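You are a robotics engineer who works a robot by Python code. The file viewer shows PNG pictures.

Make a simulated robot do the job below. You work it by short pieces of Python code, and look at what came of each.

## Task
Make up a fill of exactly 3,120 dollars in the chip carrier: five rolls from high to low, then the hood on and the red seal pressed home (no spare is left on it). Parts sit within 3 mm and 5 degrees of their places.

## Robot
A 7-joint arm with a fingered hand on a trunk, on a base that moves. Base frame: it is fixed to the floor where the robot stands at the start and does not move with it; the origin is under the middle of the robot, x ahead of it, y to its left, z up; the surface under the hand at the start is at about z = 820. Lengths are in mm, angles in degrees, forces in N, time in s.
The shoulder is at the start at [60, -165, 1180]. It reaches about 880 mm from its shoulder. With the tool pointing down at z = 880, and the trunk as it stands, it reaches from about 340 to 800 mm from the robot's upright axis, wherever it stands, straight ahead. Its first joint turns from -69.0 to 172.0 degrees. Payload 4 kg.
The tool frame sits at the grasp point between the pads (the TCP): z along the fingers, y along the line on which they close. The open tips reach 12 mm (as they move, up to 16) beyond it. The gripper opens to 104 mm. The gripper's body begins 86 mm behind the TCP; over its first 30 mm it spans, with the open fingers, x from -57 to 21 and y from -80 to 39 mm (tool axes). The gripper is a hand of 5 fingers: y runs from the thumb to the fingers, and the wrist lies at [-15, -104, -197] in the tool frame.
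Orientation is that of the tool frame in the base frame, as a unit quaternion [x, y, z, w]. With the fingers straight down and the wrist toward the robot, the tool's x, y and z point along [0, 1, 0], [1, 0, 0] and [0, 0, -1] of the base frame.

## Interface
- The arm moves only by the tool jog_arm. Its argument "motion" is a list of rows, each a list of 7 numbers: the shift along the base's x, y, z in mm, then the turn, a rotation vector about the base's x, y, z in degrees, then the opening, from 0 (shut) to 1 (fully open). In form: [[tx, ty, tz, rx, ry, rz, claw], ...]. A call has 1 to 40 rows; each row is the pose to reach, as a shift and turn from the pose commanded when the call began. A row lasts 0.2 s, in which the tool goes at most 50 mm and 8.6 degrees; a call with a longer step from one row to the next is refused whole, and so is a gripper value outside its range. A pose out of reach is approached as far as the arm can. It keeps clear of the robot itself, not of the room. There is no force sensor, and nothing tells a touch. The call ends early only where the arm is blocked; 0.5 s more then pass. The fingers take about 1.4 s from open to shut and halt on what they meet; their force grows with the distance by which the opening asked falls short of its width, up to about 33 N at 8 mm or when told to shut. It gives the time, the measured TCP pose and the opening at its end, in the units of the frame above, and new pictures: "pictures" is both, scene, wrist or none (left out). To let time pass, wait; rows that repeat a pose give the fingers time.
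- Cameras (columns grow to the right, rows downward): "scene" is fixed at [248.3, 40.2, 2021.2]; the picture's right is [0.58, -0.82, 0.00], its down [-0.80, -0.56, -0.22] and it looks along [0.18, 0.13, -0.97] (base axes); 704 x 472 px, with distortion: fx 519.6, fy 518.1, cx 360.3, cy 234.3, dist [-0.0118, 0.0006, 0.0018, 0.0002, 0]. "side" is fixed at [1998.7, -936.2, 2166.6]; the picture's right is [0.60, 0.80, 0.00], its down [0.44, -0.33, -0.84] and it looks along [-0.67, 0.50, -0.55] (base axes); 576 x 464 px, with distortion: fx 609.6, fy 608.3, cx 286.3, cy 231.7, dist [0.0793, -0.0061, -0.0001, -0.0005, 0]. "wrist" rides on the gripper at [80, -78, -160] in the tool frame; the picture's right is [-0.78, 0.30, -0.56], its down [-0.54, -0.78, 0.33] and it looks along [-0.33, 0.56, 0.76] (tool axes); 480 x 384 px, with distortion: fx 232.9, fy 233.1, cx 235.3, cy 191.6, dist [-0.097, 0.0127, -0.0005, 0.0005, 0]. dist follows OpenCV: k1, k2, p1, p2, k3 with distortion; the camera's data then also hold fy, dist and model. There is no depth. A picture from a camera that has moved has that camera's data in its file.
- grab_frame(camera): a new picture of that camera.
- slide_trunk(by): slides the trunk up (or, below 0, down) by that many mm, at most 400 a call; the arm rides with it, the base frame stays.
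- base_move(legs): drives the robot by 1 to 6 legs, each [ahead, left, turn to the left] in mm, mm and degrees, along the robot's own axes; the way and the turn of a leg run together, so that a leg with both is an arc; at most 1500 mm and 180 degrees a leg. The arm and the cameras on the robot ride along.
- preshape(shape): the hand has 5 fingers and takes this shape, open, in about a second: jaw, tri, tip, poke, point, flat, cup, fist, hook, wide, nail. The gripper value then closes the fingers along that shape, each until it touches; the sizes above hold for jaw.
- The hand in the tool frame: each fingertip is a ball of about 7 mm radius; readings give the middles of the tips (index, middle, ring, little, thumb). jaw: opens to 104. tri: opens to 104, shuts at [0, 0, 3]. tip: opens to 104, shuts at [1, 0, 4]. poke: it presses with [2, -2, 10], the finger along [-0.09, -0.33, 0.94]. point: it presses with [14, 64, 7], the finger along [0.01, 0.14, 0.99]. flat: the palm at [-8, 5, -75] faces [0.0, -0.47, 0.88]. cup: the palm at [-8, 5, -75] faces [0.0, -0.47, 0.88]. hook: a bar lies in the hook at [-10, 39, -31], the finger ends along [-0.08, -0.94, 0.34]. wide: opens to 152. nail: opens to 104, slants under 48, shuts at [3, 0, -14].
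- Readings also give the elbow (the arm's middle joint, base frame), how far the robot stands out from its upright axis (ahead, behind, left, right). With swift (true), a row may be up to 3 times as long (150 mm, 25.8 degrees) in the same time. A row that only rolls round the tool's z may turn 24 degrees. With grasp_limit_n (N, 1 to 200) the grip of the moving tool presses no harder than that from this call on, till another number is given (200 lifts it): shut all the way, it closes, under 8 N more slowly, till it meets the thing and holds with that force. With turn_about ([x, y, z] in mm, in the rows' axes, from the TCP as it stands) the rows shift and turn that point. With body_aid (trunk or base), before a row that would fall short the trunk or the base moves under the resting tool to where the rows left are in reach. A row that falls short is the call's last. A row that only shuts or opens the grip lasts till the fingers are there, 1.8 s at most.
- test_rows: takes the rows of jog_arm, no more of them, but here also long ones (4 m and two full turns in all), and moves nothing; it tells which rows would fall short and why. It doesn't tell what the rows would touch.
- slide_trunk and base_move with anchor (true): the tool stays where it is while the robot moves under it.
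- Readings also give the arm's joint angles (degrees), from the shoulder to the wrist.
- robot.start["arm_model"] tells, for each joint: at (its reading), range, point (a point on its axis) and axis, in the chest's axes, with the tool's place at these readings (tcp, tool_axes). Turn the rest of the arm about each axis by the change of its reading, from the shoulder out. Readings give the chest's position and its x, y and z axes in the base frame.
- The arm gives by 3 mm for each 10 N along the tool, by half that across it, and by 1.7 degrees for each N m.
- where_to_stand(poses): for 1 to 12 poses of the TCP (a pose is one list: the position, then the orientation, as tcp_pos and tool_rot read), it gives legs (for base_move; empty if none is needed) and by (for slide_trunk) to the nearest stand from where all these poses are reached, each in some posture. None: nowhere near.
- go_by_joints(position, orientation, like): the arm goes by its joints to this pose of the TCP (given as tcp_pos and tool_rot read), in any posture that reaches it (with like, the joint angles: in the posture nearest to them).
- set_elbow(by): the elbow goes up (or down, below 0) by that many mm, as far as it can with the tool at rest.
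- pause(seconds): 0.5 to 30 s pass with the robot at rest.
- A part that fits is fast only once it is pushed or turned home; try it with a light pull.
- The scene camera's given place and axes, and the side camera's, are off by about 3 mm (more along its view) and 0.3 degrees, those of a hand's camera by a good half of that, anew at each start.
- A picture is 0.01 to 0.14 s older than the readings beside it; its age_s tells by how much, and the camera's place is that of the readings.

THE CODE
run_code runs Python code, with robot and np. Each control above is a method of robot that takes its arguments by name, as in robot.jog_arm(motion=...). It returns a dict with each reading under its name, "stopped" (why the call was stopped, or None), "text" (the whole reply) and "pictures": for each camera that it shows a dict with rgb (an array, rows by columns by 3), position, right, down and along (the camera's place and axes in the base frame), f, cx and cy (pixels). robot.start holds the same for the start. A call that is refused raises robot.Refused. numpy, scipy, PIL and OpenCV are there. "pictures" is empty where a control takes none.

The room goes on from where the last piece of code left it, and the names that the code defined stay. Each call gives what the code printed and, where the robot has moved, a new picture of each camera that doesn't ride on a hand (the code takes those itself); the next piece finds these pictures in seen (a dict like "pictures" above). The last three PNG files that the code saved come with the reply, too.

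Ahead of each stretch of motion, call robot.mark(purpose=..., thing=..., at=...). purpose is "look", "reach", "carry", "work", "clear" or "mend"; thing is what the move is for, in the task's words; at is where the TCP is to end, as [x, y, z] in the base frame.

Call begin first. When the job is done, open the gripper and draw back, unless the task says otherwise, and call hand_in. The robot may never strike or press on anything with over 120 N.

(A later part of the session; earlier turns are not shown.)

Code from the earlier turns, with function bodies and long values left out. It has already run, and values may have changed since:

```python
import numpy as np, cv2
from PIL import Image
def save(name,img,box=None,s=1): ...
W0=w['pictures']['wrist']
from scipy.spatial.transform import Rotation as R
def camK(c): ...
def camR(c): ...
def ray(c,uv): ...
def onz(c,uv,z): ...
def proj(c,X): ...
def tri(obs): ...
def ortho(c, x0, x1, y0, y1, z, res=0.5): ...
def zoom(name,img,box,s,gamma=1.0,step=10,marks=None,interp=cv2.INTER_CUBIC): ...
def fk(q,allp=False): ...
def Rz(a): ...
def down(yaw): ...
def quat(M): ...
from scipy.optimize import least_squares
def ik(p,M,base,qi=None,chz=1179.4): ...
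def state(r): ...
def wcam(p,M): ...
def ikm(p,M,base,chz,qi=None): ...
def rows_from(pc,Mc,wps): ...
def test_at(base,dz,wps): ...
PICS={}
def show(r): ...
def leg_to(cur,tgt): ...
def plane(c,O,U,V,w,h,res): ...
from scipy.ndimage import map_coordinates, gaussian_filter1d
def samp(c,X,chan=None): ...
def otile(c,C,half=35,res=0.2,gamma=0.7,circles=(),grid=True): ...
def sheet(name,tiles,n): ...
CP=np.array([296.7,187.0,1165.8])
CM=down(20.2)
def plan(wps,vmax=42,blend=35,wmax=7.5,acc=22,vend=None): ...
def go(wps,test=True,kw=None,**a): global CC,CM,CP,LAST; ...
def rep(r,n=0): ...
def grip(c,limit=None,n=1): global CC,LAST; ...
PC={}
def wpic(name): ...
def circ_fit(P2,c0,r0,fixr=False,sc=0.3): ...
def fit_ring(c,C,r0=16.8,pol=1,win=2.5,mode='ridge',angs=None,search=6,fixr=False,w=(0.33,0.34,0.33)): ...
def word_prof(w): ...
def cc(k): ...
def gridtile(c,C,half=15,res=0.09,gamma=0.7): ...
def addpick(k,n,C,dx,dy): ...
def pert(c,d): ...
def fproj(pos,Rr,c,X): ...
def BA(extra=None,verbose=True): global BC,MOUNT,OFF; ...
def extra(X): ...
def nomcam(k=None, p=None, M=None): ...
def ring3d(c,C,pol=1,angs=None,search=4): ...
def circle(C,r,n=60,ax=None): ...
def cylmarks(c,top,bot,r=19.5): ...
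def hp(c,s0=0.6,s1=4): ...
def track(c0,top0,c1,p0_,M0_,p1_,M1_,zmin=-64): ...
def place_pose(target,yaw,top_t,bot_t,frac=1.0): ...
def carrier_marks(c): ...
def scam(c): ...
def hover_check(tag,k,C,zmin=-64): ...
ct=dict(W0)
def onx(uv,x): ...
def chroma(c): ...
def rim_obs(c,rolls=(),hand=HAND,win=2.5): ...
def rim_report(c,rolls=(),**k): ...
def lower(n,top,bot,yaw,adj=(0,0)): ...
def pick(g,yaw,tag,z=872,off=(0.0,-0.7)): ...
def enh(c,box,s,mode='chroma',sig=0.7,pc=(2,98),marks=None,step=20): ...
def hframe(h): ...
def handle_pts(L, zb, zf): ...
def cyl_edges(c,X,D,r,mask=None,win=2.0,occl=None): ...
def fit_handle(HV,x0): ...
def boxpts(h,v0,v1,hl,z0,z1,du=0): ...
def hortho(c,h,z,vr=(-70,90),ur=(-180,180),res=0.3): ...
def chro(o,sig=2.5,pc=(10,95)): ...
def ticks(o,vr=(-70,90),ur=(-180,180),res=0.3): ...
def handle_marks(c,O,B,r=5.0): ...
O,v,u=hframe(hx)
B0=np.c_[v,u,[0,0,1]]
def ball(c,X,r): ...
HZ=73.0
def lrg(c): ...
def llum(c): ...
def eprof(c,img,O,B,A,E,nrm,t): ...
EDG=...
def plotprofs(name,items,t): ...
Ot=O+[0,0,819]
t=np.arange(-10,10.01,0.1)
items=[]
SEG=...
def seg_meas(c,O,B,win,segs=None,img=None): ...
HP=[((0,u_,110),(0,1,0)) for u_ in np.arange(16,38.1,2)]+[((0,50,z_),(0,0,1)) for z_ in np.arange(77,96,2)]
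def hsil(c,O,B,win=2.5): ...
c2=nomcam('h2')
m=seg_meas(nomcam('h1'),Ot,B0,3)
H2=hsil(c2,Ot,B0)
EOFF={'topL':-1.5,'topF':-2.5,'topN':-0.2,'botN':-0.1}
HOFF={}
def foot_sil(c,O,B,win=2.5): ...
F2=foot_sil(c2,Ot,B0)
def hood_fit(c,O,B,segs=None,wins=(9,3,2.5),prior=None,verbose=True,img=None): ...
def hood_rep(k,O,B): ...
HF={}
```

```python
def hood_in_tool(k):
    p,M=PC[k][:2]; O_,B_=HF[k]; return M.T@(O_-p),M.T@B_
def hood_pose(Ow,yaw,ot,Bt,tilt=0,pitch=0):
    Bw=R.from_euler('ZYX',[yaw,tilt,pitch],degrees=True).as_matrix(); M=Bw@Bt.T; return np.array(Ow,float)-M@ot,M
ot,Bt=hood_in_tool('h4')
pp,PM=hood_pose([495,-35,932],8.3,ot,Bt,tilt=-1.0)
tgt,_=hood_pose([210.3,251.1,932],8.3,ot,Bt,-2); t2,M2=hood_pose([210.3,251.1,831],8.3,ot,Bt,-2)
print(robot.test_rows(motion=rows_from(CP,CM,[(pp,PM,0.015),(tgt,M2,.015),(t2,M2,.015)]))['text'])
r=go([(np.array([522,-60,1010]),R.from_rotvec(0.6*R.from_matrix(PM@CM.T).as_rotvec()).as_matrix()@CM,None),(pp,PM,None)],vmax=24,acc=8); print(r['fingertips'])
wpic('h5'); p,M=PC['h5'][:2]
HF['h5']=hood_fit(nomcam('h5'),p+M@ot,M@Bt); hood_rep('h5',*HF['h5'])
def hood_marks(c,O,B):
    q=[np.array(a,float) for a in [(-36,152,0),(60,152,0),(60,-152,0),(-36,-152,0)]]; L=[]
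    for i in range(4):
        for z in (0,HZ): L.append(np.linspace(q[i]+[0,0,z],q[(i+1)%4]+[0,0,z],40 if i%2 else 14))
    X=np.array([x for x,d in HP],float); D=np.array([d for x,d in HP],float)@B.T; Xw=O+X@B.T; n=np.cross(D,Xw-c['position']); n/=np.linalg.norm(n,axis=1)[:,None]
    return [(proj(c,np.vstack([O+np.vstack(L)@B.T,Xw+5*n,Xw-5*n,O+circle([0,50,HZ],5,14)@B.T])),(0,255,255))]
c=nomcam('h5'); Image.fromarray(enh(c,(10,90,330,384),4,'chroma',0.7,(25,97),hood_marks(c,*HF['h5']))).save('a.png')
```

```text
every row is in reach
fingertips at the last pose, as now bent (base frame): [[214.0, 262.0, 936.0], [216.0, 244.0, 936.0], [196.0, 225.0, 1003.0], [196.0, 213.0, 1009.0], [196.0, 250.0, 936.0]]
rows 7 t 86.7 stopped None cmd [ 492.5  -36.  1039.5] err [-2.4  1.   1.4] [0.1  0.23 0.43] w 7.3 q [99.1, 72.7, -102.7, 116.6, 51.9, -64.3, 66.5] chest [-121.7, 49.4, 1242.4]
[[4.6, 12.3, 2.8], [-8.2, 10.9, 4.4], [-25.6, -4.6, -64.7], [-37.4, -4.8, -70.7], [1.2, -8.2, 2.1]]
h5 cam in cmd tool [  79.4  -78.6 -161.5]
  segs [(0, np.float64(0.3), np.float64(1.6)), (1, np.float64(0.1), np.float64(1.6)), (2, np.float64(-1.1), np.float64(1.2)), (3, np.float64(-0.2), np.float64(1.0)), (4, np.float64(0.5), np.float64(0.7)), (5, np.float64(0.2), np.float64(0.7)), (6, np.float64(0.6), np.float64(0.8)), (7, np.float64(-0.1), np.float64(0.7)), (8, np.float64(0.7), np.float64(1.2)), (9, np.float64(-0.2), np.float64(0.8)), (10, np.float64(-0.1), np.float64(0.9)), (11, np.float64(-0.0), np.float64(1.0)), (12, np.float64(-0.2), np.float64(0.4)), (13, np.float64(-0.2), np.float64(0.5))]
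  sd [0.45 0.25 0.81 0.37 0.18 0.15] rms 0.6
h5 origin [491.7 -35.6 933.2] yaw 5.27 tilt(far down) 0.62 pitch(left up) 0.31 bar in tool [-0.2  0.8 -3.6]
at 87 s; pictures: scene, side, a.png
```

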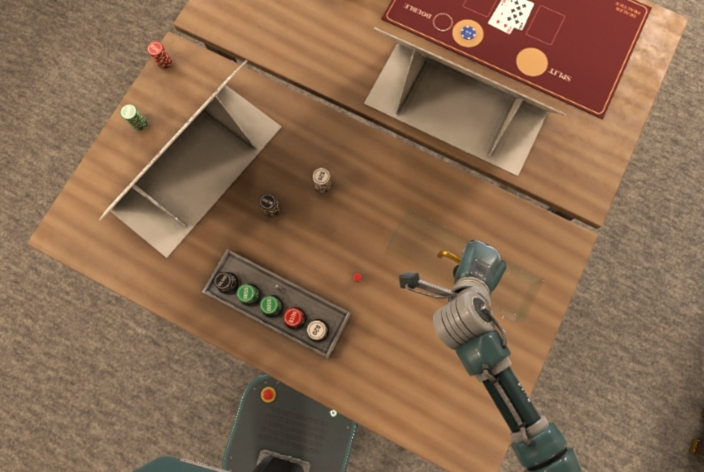

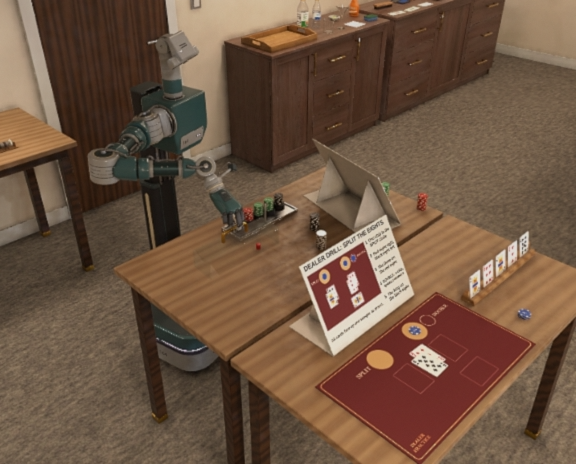

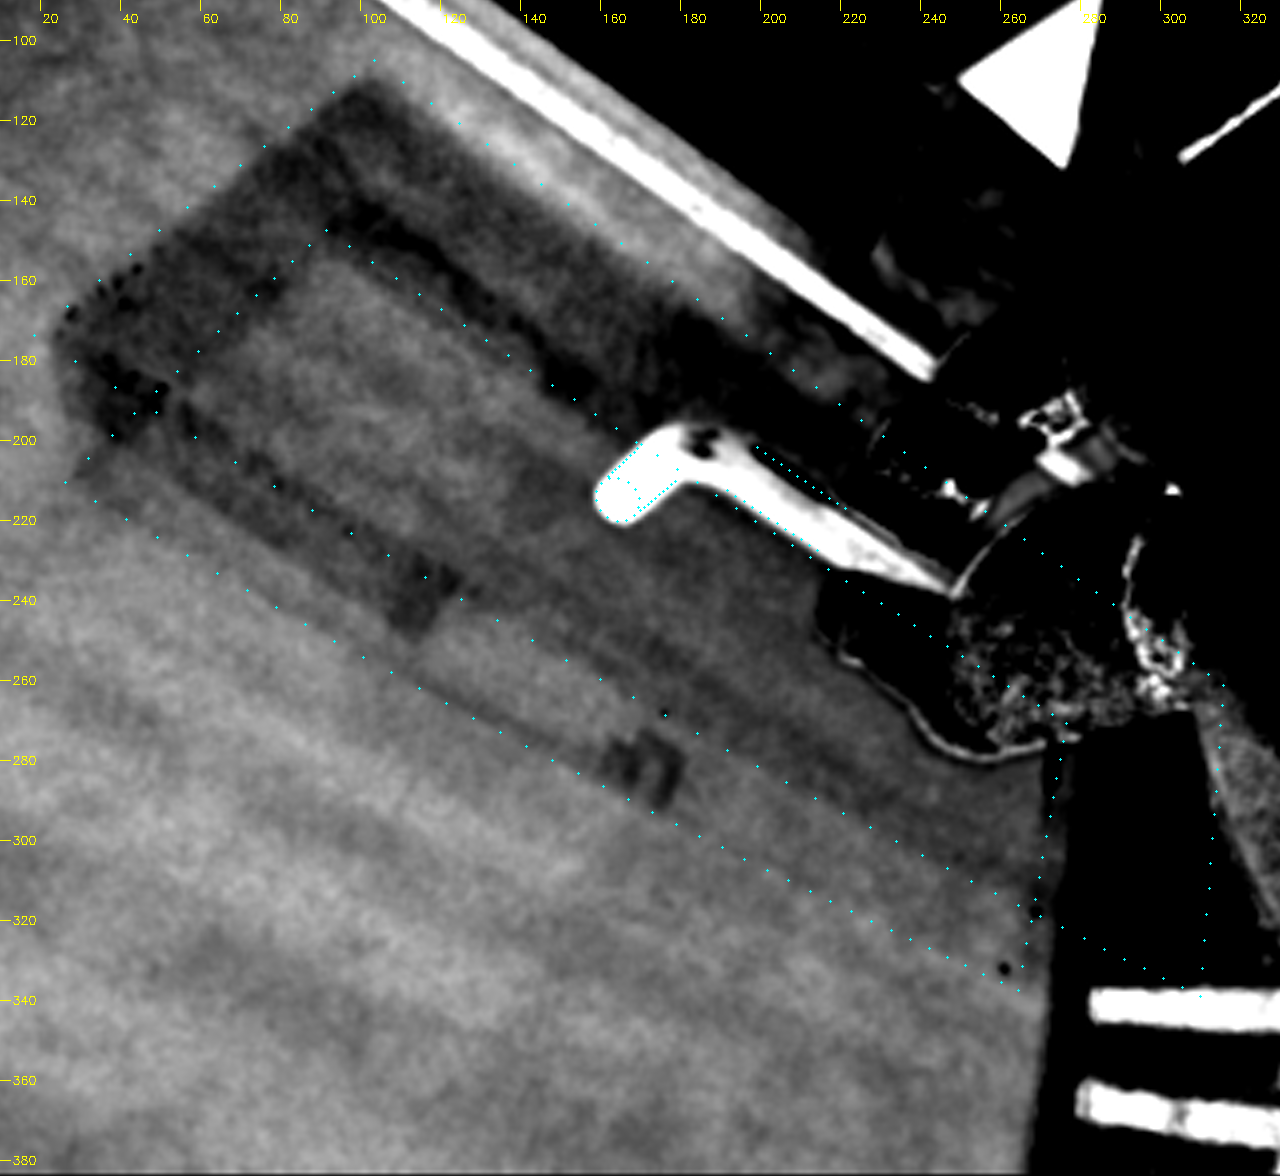

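```python
sheet('a.png',[zoom(None,PICS[k]['rgb'],(150,160,290,290),5,0.7,20) for k in ['h4','h5']],2)
r2=robot.grab_frame(camera='wrist'); print({k:r2.get(k) for k in ['time_s','width','fingertips']})
print(np.abs(r2['pictures']['wrist']['rgb'].astype(int)-PICS['h5']['rgb']).mean())
```

```text
{'time_s': None, 'width': None, 'fingertips': None}
6.07578125
at 87 s; pictures: a.png
```

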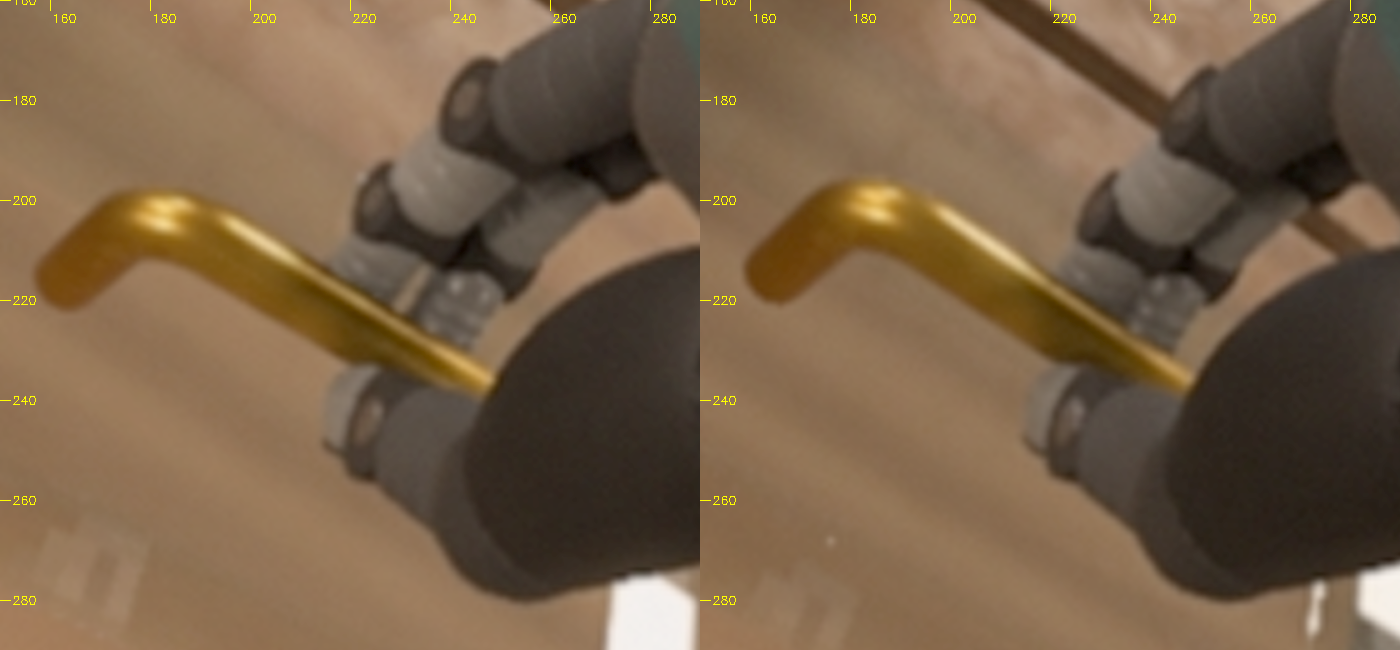

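```python
PICS['h5b']=r2['pictures']['wrist']; PC['h5b']=PC['h5']
HF['h5b']=hood_fit(nomcam('h5b'),*HF['h5'],wins=(4,2.5),verbose=False); hood_rep('h5b',*HF['h5b'])
r=robot.pause(seconds=1.0); LAST=r; rep(r); print(r['fingertips'])
wpic('h6'); HF['h6']=hood_fit(nomcam('h6'),*HF['h5b'],wins=(6,2.5),verbose=False); hood_rep('h6',*HF['h6'])
sheet('a.png',[zoom(None,PICS[k]['rgb'],(150,160,290,290),5,0.7,20) for k in ['h5b','h6']],2)
```

```text
h5b origin [491.3 -36.  934.3] yaw 4.97 tilt(far down) 0.46 pitch(left up) -0.02 bar in tool [ 0.1  0.2 -4.8]
rows 0 t 87.7 stopped None cmd [ 492.5  -36.  1039.5] err [-2.5  0.8  0.9] [0.09 0.23 0.52] w 3.7 q [99.0, 72.7, -102.8, 116.7, 51.9, -64.3, 66.5] chest [-121.7, 49.3, 1242.4]
[[7.8, 10.8, 3.0], [-11.1, -4.4, -1.9], [-25.6, -4.6, -64.7], [-37.4, -4.8, -70.7], [8.5, 4.1, -1.2]]
h6 cam in cmd tool [  79.2  -78.7 -161.3]
h6 origin [492.8 -34.6 934.3] yaw 3.68 tilt(far down) -1.31 pitch(left up) 0.50 bar in tool [ 0.5 -1.6 -5. ]
at 88 s; pictures: scene, side, a.png
```

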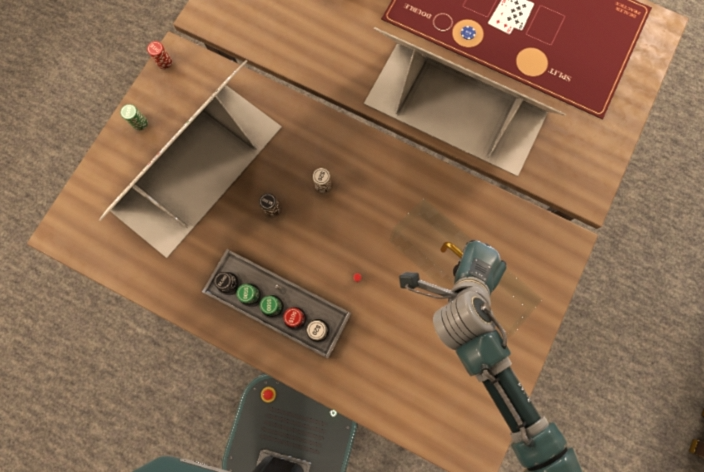

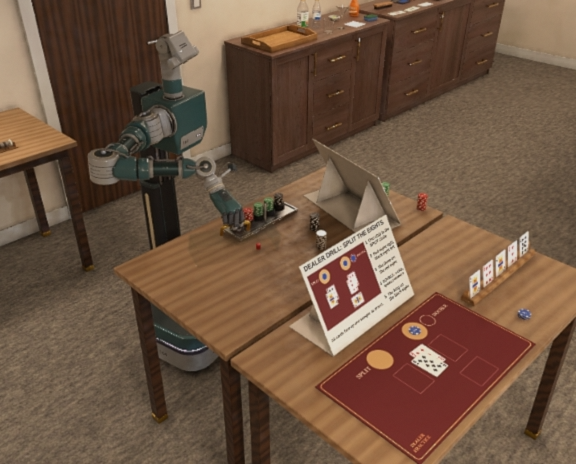

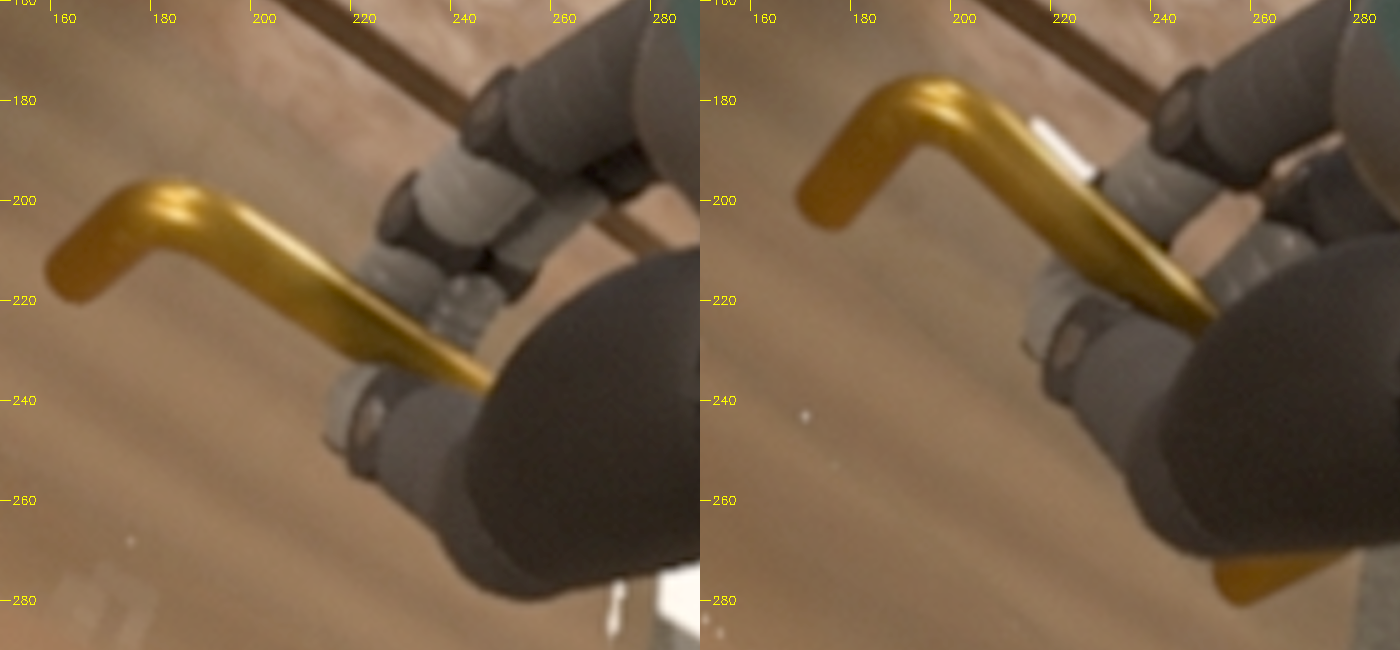

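```python
c=nomcam('h6'); O_,B_=HF['h5b']
def pnp(c,O,B,pts,lines=()):
    piv=np.array([0,0,110.])
    def pose(x):
        B2=B@R.from_rotvec(np.radians(x[3:])).as_matrix(); return O+B@piv+B@x[:3]-B2@piv,B2
    def f(x):
        O2,B2=pose(x); r=[(proj(c,O2+B2@np.array(X,float))[0]-uv) for X,uv in pts]
        return np.r_[np.concatenate(r),x[:3]/10,x[3:]/20]
    s=least_squares(f,np.zeros(6)); print('pnp res',f(s.x)[:-6].round(1)); return pose(s.x)
ref=nomcam('h5b'); print(proj(ref,O_+np.array([[0,50,HZ],[0,47,107]])@B_.T))
Image.fromarray(enh(c,(10,40,330,384),4,'chroma',0.7,(25,97))).save('a.png')
zoom('b.png',c['rgb'],(10,40,330,384),4,0.8,20);
S2=scam(seen['scene']); sheet('c.png',[zoom(None,S2['rgb'],(370,180,560,360),3.6,1,20),enh(S2,(370,180,560,360),3.6,'chroma',0.8,(20,95))],2)
```

```text
[[164.47803498 214.77538571]
 [184.11495562 202.03282352]]
at 88 s; pictures: a.png, b.png, c.png
```

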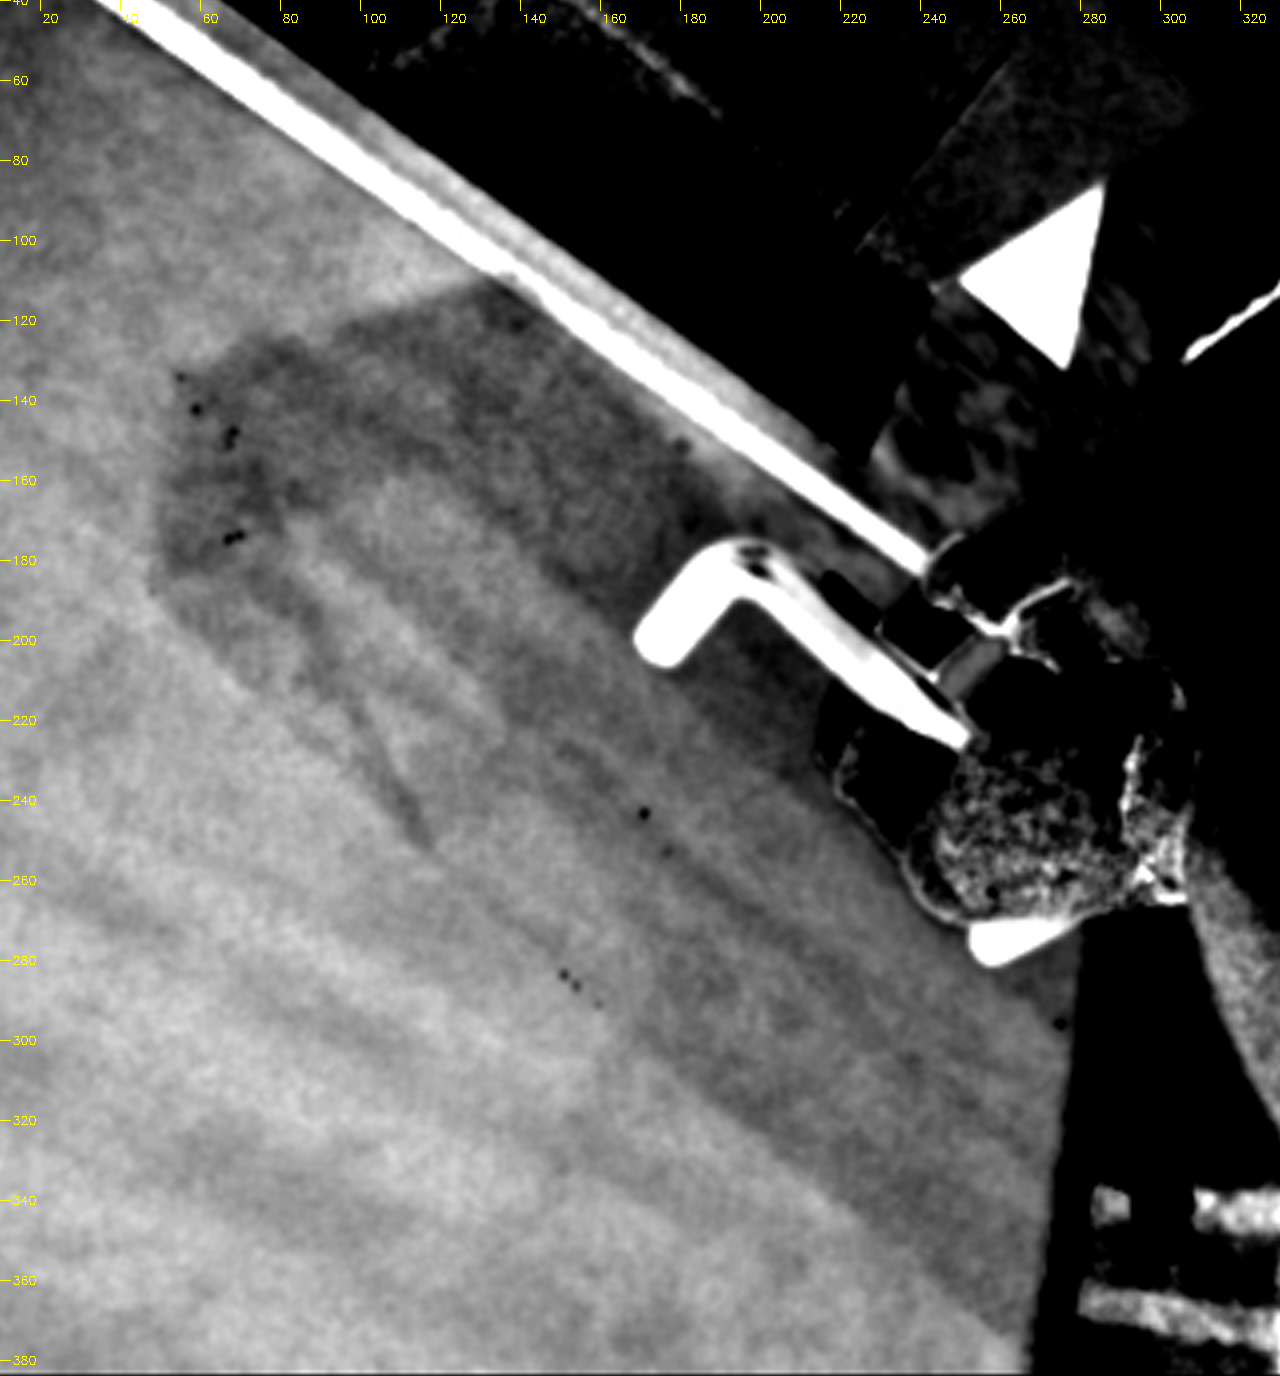

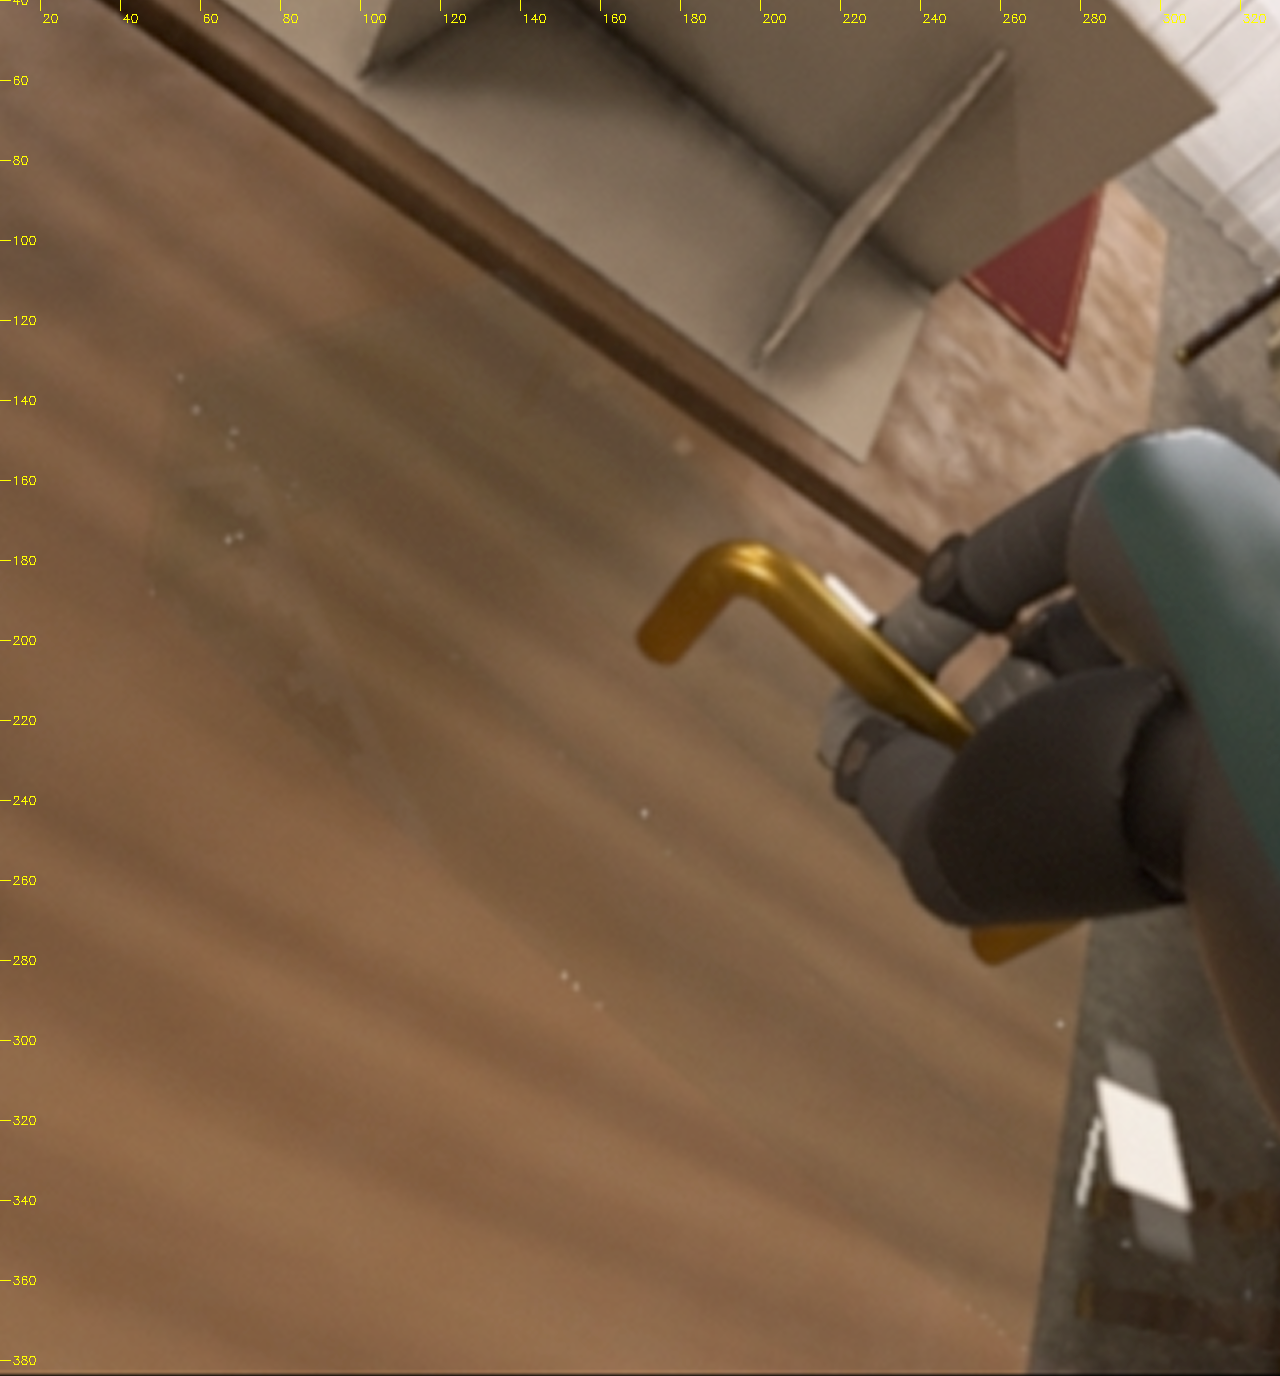

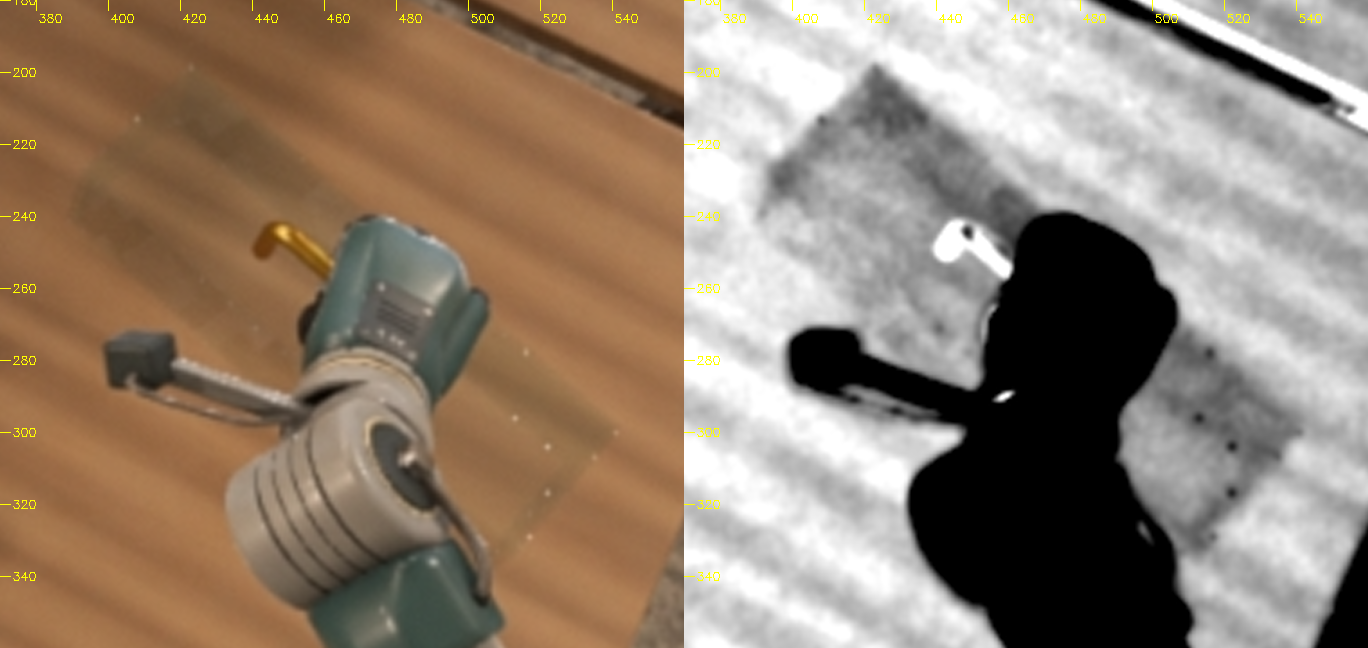

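```python
pts=[((0,50,HZ),(174.8,200)),((0,47,107),(195.3,181.5)),((0,-50,HZ),(258.5,275.5)),((-36,152,0),(46,187)),((-36,152,HZ),(54,133.5)),((59,152,HZ),(137,109.5))]
O6,B6=pnp(c,O_,B_,pts); hood_rep('h6',O6,B6)
HF['h6']=hood_fit(c,O6,B6,wins=(4,2.5),prior=(3,3,3,3,3,3)); hood_rep('h6',*HF['h6'])
r2=robot.grab_frame(camera='wrist'); PICS['h6b']=r2['pictures']['wrist']; PC['h6b']=PC['h6']
HF['h6b']=hood_fit(nomcam('h6b'),*HF['h6'],wins=(4,2.5),prior=(3,3,3,3,3,3)); hood_rep('h6b',*HF['h6b'])
cb=nomcam('h6b')
Image.fromarray(enh(cb,(10,90,330,384),4,'chroma',0.7,(25,97),hood_marks(cb,*HF['h6b']))).save('a.png')
sheet('b.png',[zoom(None,PICS[k]['rgb'],(150,160,290,290),5,0.7,20) for k in ['h6','h6b']],2)
```

```text
pnp res [ 0.3  1.   0.8 -1.2 -1.4  0.   0.4  0.8 -0.6 -0.1  0.5 -0.4]
h6 origin [478.9 -40.4 949.3] yaw -10.32 tilt(far down) 9.52 pitch(left up) -6.27 bar in tool [  3.2   8.5 -16.9]
  segs [(0, np.float64(-0.1), np.float64(0.9)), (1, np.float64(-0.7), np.float64(1.6)), (2, np.float64(-0.0), np.float64(2.6)), (3, np.float64(-0.3), np.float64(0.4)), (4, np.float64(1.1), np.float64(0.7)), (5, np.float64(0.7), np.float64(1.0)), (6, np.float64(0.9), np.float64(0.7)), (7, np.float64(1.2), np.float64(0.6)), (8, np.float64(0.8), np.float64(1.5)), (9, np.float64(0.2), np.float64(1.0)), (10, np.float64(0.2), np.float64(0.8)), (11, np.float64(0.4), np.float64(0.7)), (12, np.float64(-0.4), np.float64(1.0)), (13, np.float64(-0.3), np.float64(0.9))]
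  sd [0.91 0.14 0.97 0.37 0.31 0.21] rms 0.92
h6 origin [478.9 -40.2 952.1] yaw -10.10 tilt(far down) 7.59 pitch(left up) -6.23 bar in tool [  4.4   5.3 -20.6]
  segs [(0, np.float64(-0.8), np.float64(1.0)), (1, np.float64(-0.1), np.float64(1.5)), (2, np.float64(0.2), np.float64(2.4)), (3, np.float64(-0.9), np.float64(0.4)), (4, np.float64(0.8), np.float64(0.5)), (5, np.float64(0.3), np.float64(0.9)), (6, np.float64(0.8), np.float64(0.7)), (7, np.float64(0.5), np.float64(0.6)), (8, np.float64(0.5), np.float64(1.2)), (9, np.float64(0.5), np.float64(1.0)), (10, np.float64(0.4), np.float64(0.9)), (11, np.float64(0.6), np.float64(0.8)), (12, np.float64(-1.2), np.float64(0.9)), (13, np.float64(-0.3), np.float64(1.0))]
  sd [0.82 0.13 0.9  0.35 0.3  0.2 ] rms 0.95
h6b origin [478.8 -40.2 953. ] yaw -10.09 tilt(far down) 7.24 pitch(left up) -6.21 bar in tool [  4.6   4.7 -21.7]
at 88 s; pictures: a.png, b.png
```

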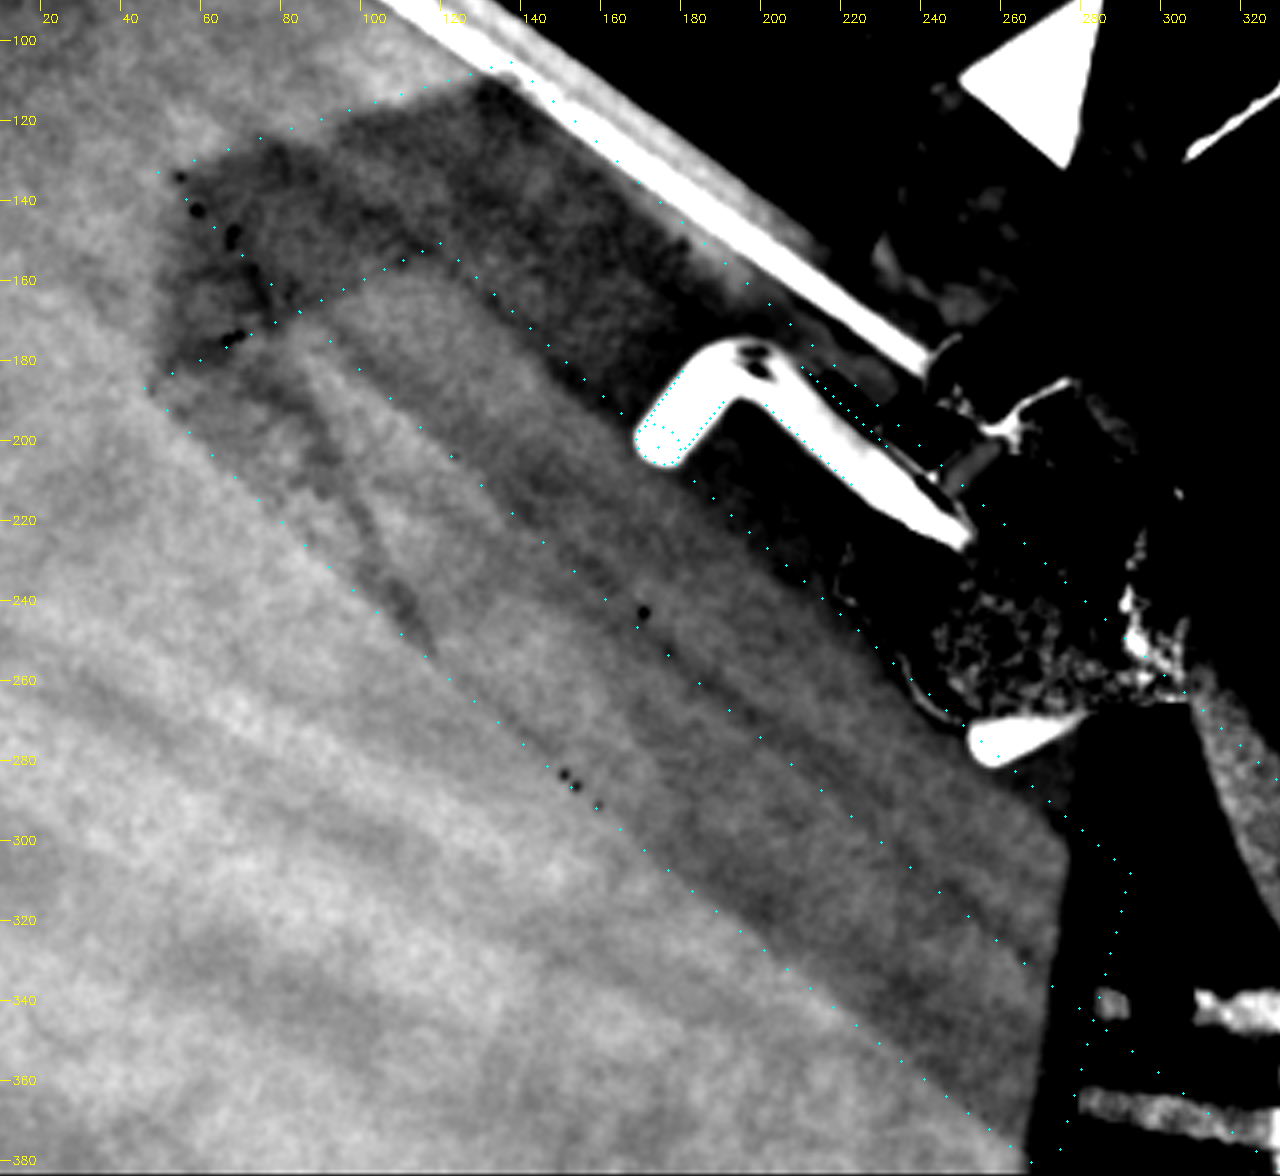

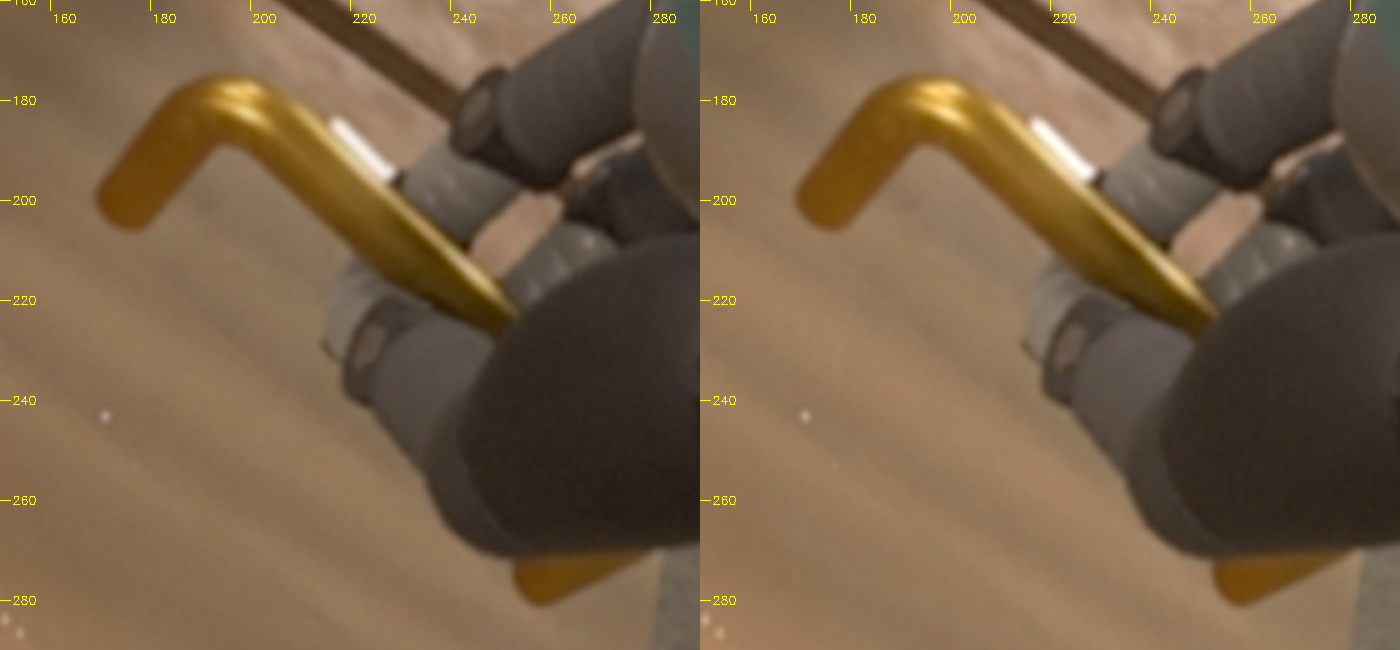

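```python
c0=dict(ct); c0['rgb']=W0['rgb']
def sideview(c,x,yr=(-90,90),zr=(-100,20),res=0.25):
    o=plane(c,np.array([x,yr[0],zr[0]],float),np.array([0,1,0.]),np.array([0,0,1.]),yr[1]-yr[0],zr[1]-zr[0],res)
    o=np.ascontiguousarray(np.clip((o/255.)**0.6*255,0,255).astype(np.uint8))
    for y in range(yr[0],yr[1],10):
        for z in range(zr[0],zr[1],10): cv2.circle(o,(int((y-yr[0])/res),int((z-zr[0])/res)),1,(255,0,0) if y==0 or z==0 else (0,255,255),-1)
    for y in (-48,48): cv2.line(o,(int((y-yr[0])/res),0),(int((y-yr[0])/res),o.shape[0]),(255,255,0),1)
    return o
sheet('a.png',[sideview(c0,0),sideview(c0,8),sideview(c0,14)],2)
zoom('b.png',W0['rgb'],(180,135,330,330),6,0.6,10);
for n,uv,x in [('idx DIP pin',(243.5,174.5),14),('idx PIP pin',(254,167),17),('thumb IP pin',(207.5,293),9)]: print(n,onx(uv,x).round(1))
```

```text
idx DIP pin [ 14.   49.3 -13.5]
idx PIP pin [ 17.   44.2 -34.2]
thumb IP pin [  9.  -52.3 -14.9]
at 88 s; pictures: a.png, b.png
```

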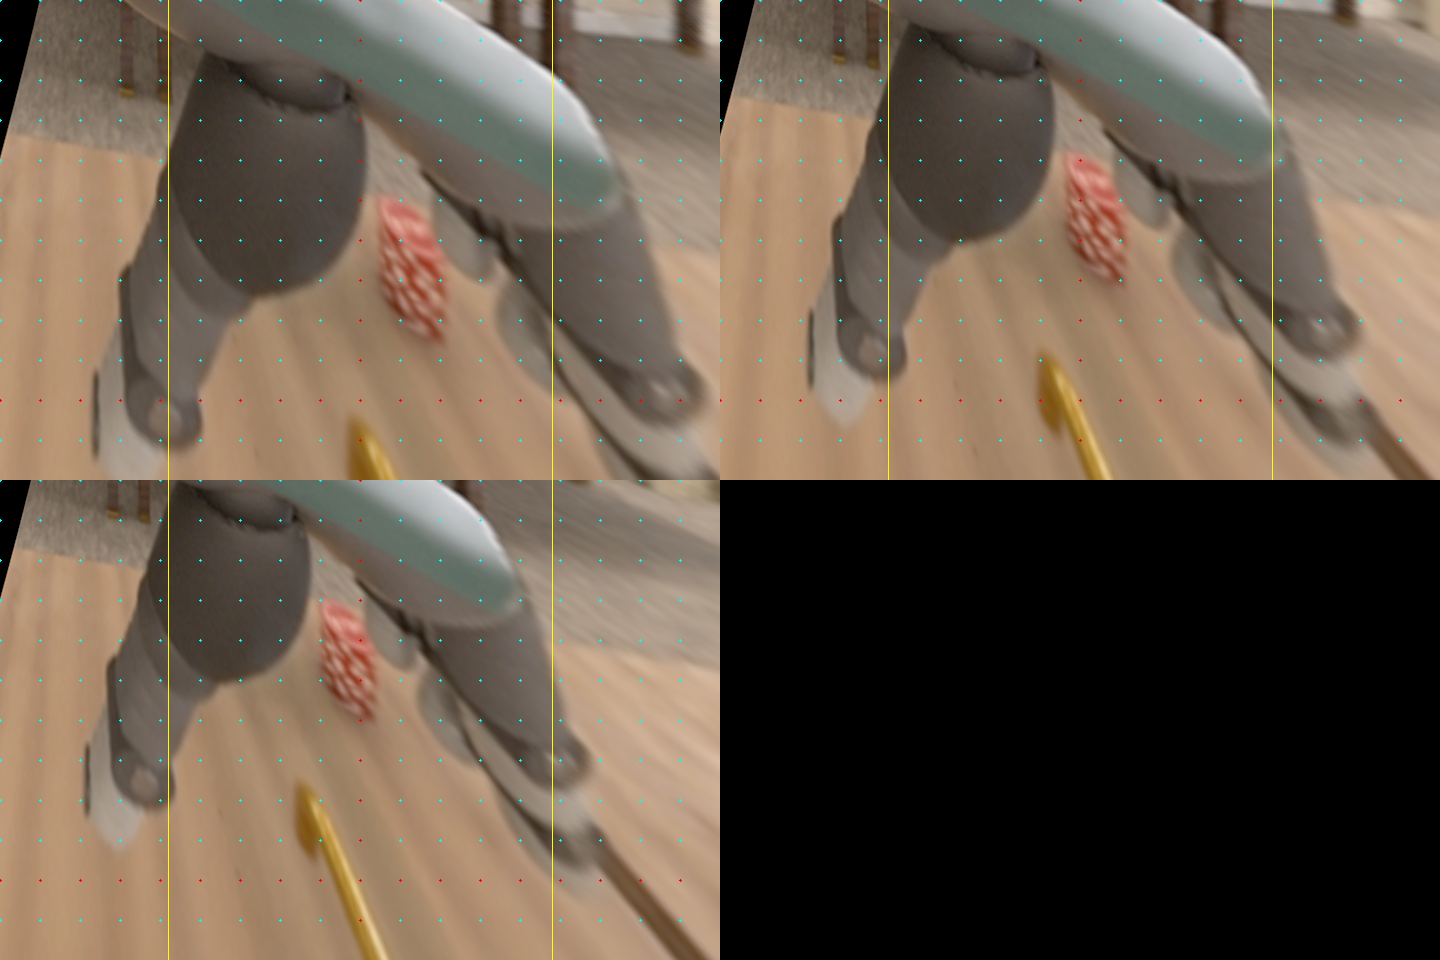

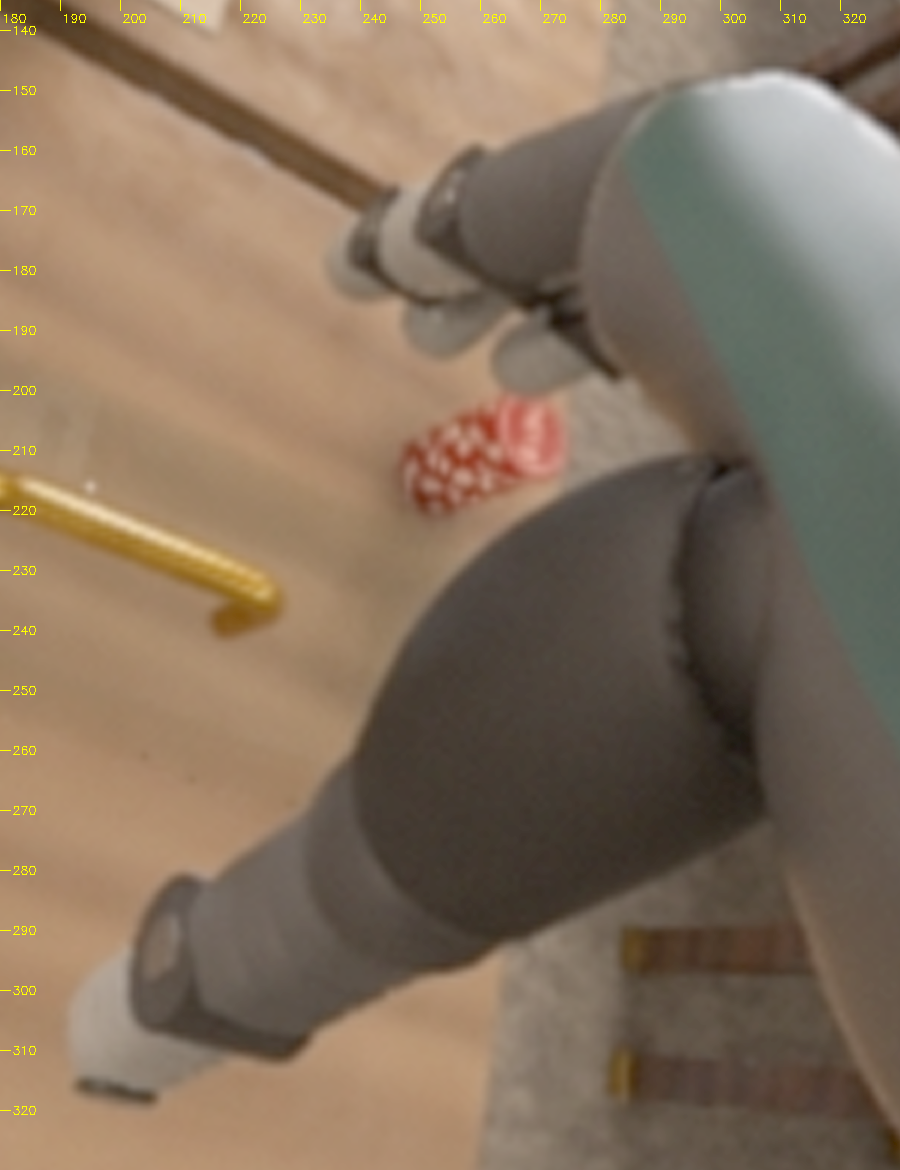

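```python
def pnp2(obs,O,B):
    piv=np.array([0,0,110.])
    def pose(x):
        B2=B@R.from_rotvec(np.radians(x[3:])).as_matrix(); return O+B@piv+B@x[:3]-B2@piv,B2
    def f(x):
        O2,B2=pose(x); return np.r_[np.concatenate([(proj(c_,O2+B2@np.array(X,float))[0]-uv) for c_,X,uv in obs]),x[:3]/10,x[3:]/20]
    s=least_squares(f,np.zeros(6)); print('res',f(s.x)[:-6].round(1)); return pose(s.x)
c=nomcam('h6')
obs=[(c,X,uv) for X,uv in pts]+[(S2,(59,152,HZ),(423,198)),(S2,(59,-152,HZ),(541.5,301)),(S2,(-36,152,0),(389.5,239.5)),(S2,(0,50,HZ),(443,249.5))]
HF['h6']=pnp2(obs,O6,B6); hood_rep('h6',*HF['h6'])
ot,Bt=hood_in_tool('h6'); tilt=R.from_matrix(HF['h6'][1]).as_euler('ZYX',degrees=True)[1]
Bw=R.from_euler('ZYX',[8.3,tilt,0],degrees=True).as_matrix(); vh=Rz(8.3)[:,0]
Oland=np.array([495,-45,819.])                      # where the hood is to stand
Otouch=Oland+60*vh-Bw@np.array([60,0,0])
p1,M1=hood_pose(Otouch,8.3,ot,Bt,tilt,0)
bar_t=ot+Bt@np.array([0,0,110.]); p2=Oland+[0,0,110-2.5]-M1@bar_t
print(p1,p2,R.from_matrix(M1@down(8.3).T).as_rotvec(degrees=True))
robot.mark(purpose='mend',thing='hood',at=list(p2))
r=go([(p1+[0,0,30],M1,None),(p1,M1,None),(p2,M1,None)],vmax=16,wmax=3,acc=6,blend=[15,3],vend=(6,28)); print(r['fingertips'])
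wpic('h7'); c=nomcam('h7'); Bl=Rz(8.3)
Image.fromarray(enh(c,(10,60,340,384),4,'chroma',0.7,(25,97),hood_marks(c,Oland,Bl))).save('a.png')
zoom('b.png',c['rgb'],(150,160,290,290),6,0.7,20);
```

```text
res [-0.1  1.   0.4 -1.2 -1.7  0.6  0.1  0.6 -0.9 -0.5  0.5 -0.3  2.2 -0.4
  1.4 -0.9  0.4  1.4  0.4 -0.3]
h6 origin [478.1 -40.1 949.6] yaw -10.60 tilt(far down) 9.59 pitch(left up) -6.35 bar in tool [  3.6   8.  -17.2]
[509.61663971 -46.33695656 919.07817068] [490.66135374 -49.10223373 908.12243261] [ 7.41234184 -5.55534995 16.73357317]
rows 14 t 90.9 stopped None cmd [490.7 -49.1 908.1] err [-0.8  0.8  2.2] [ 0.1  -0.02  0.1 ] w 0.7 q [80.8, 75.8, -106.6, 106.3, 45.3, -28.1, 55.3] chest [-122.2, 46.7, 1246.2]
[[8.3, 10.9, 4.6], [-9.3, -1.2, 1.0], [-25.6, -4.6, -64.7], [-37.4, -4.8, -70.7], [8.5, 4.1, -1.2]]
h7 cam in cmd tool [  80.9  -77.2 -162.4]
at 91 s; pictures: scene, side, a.png, b.png
```

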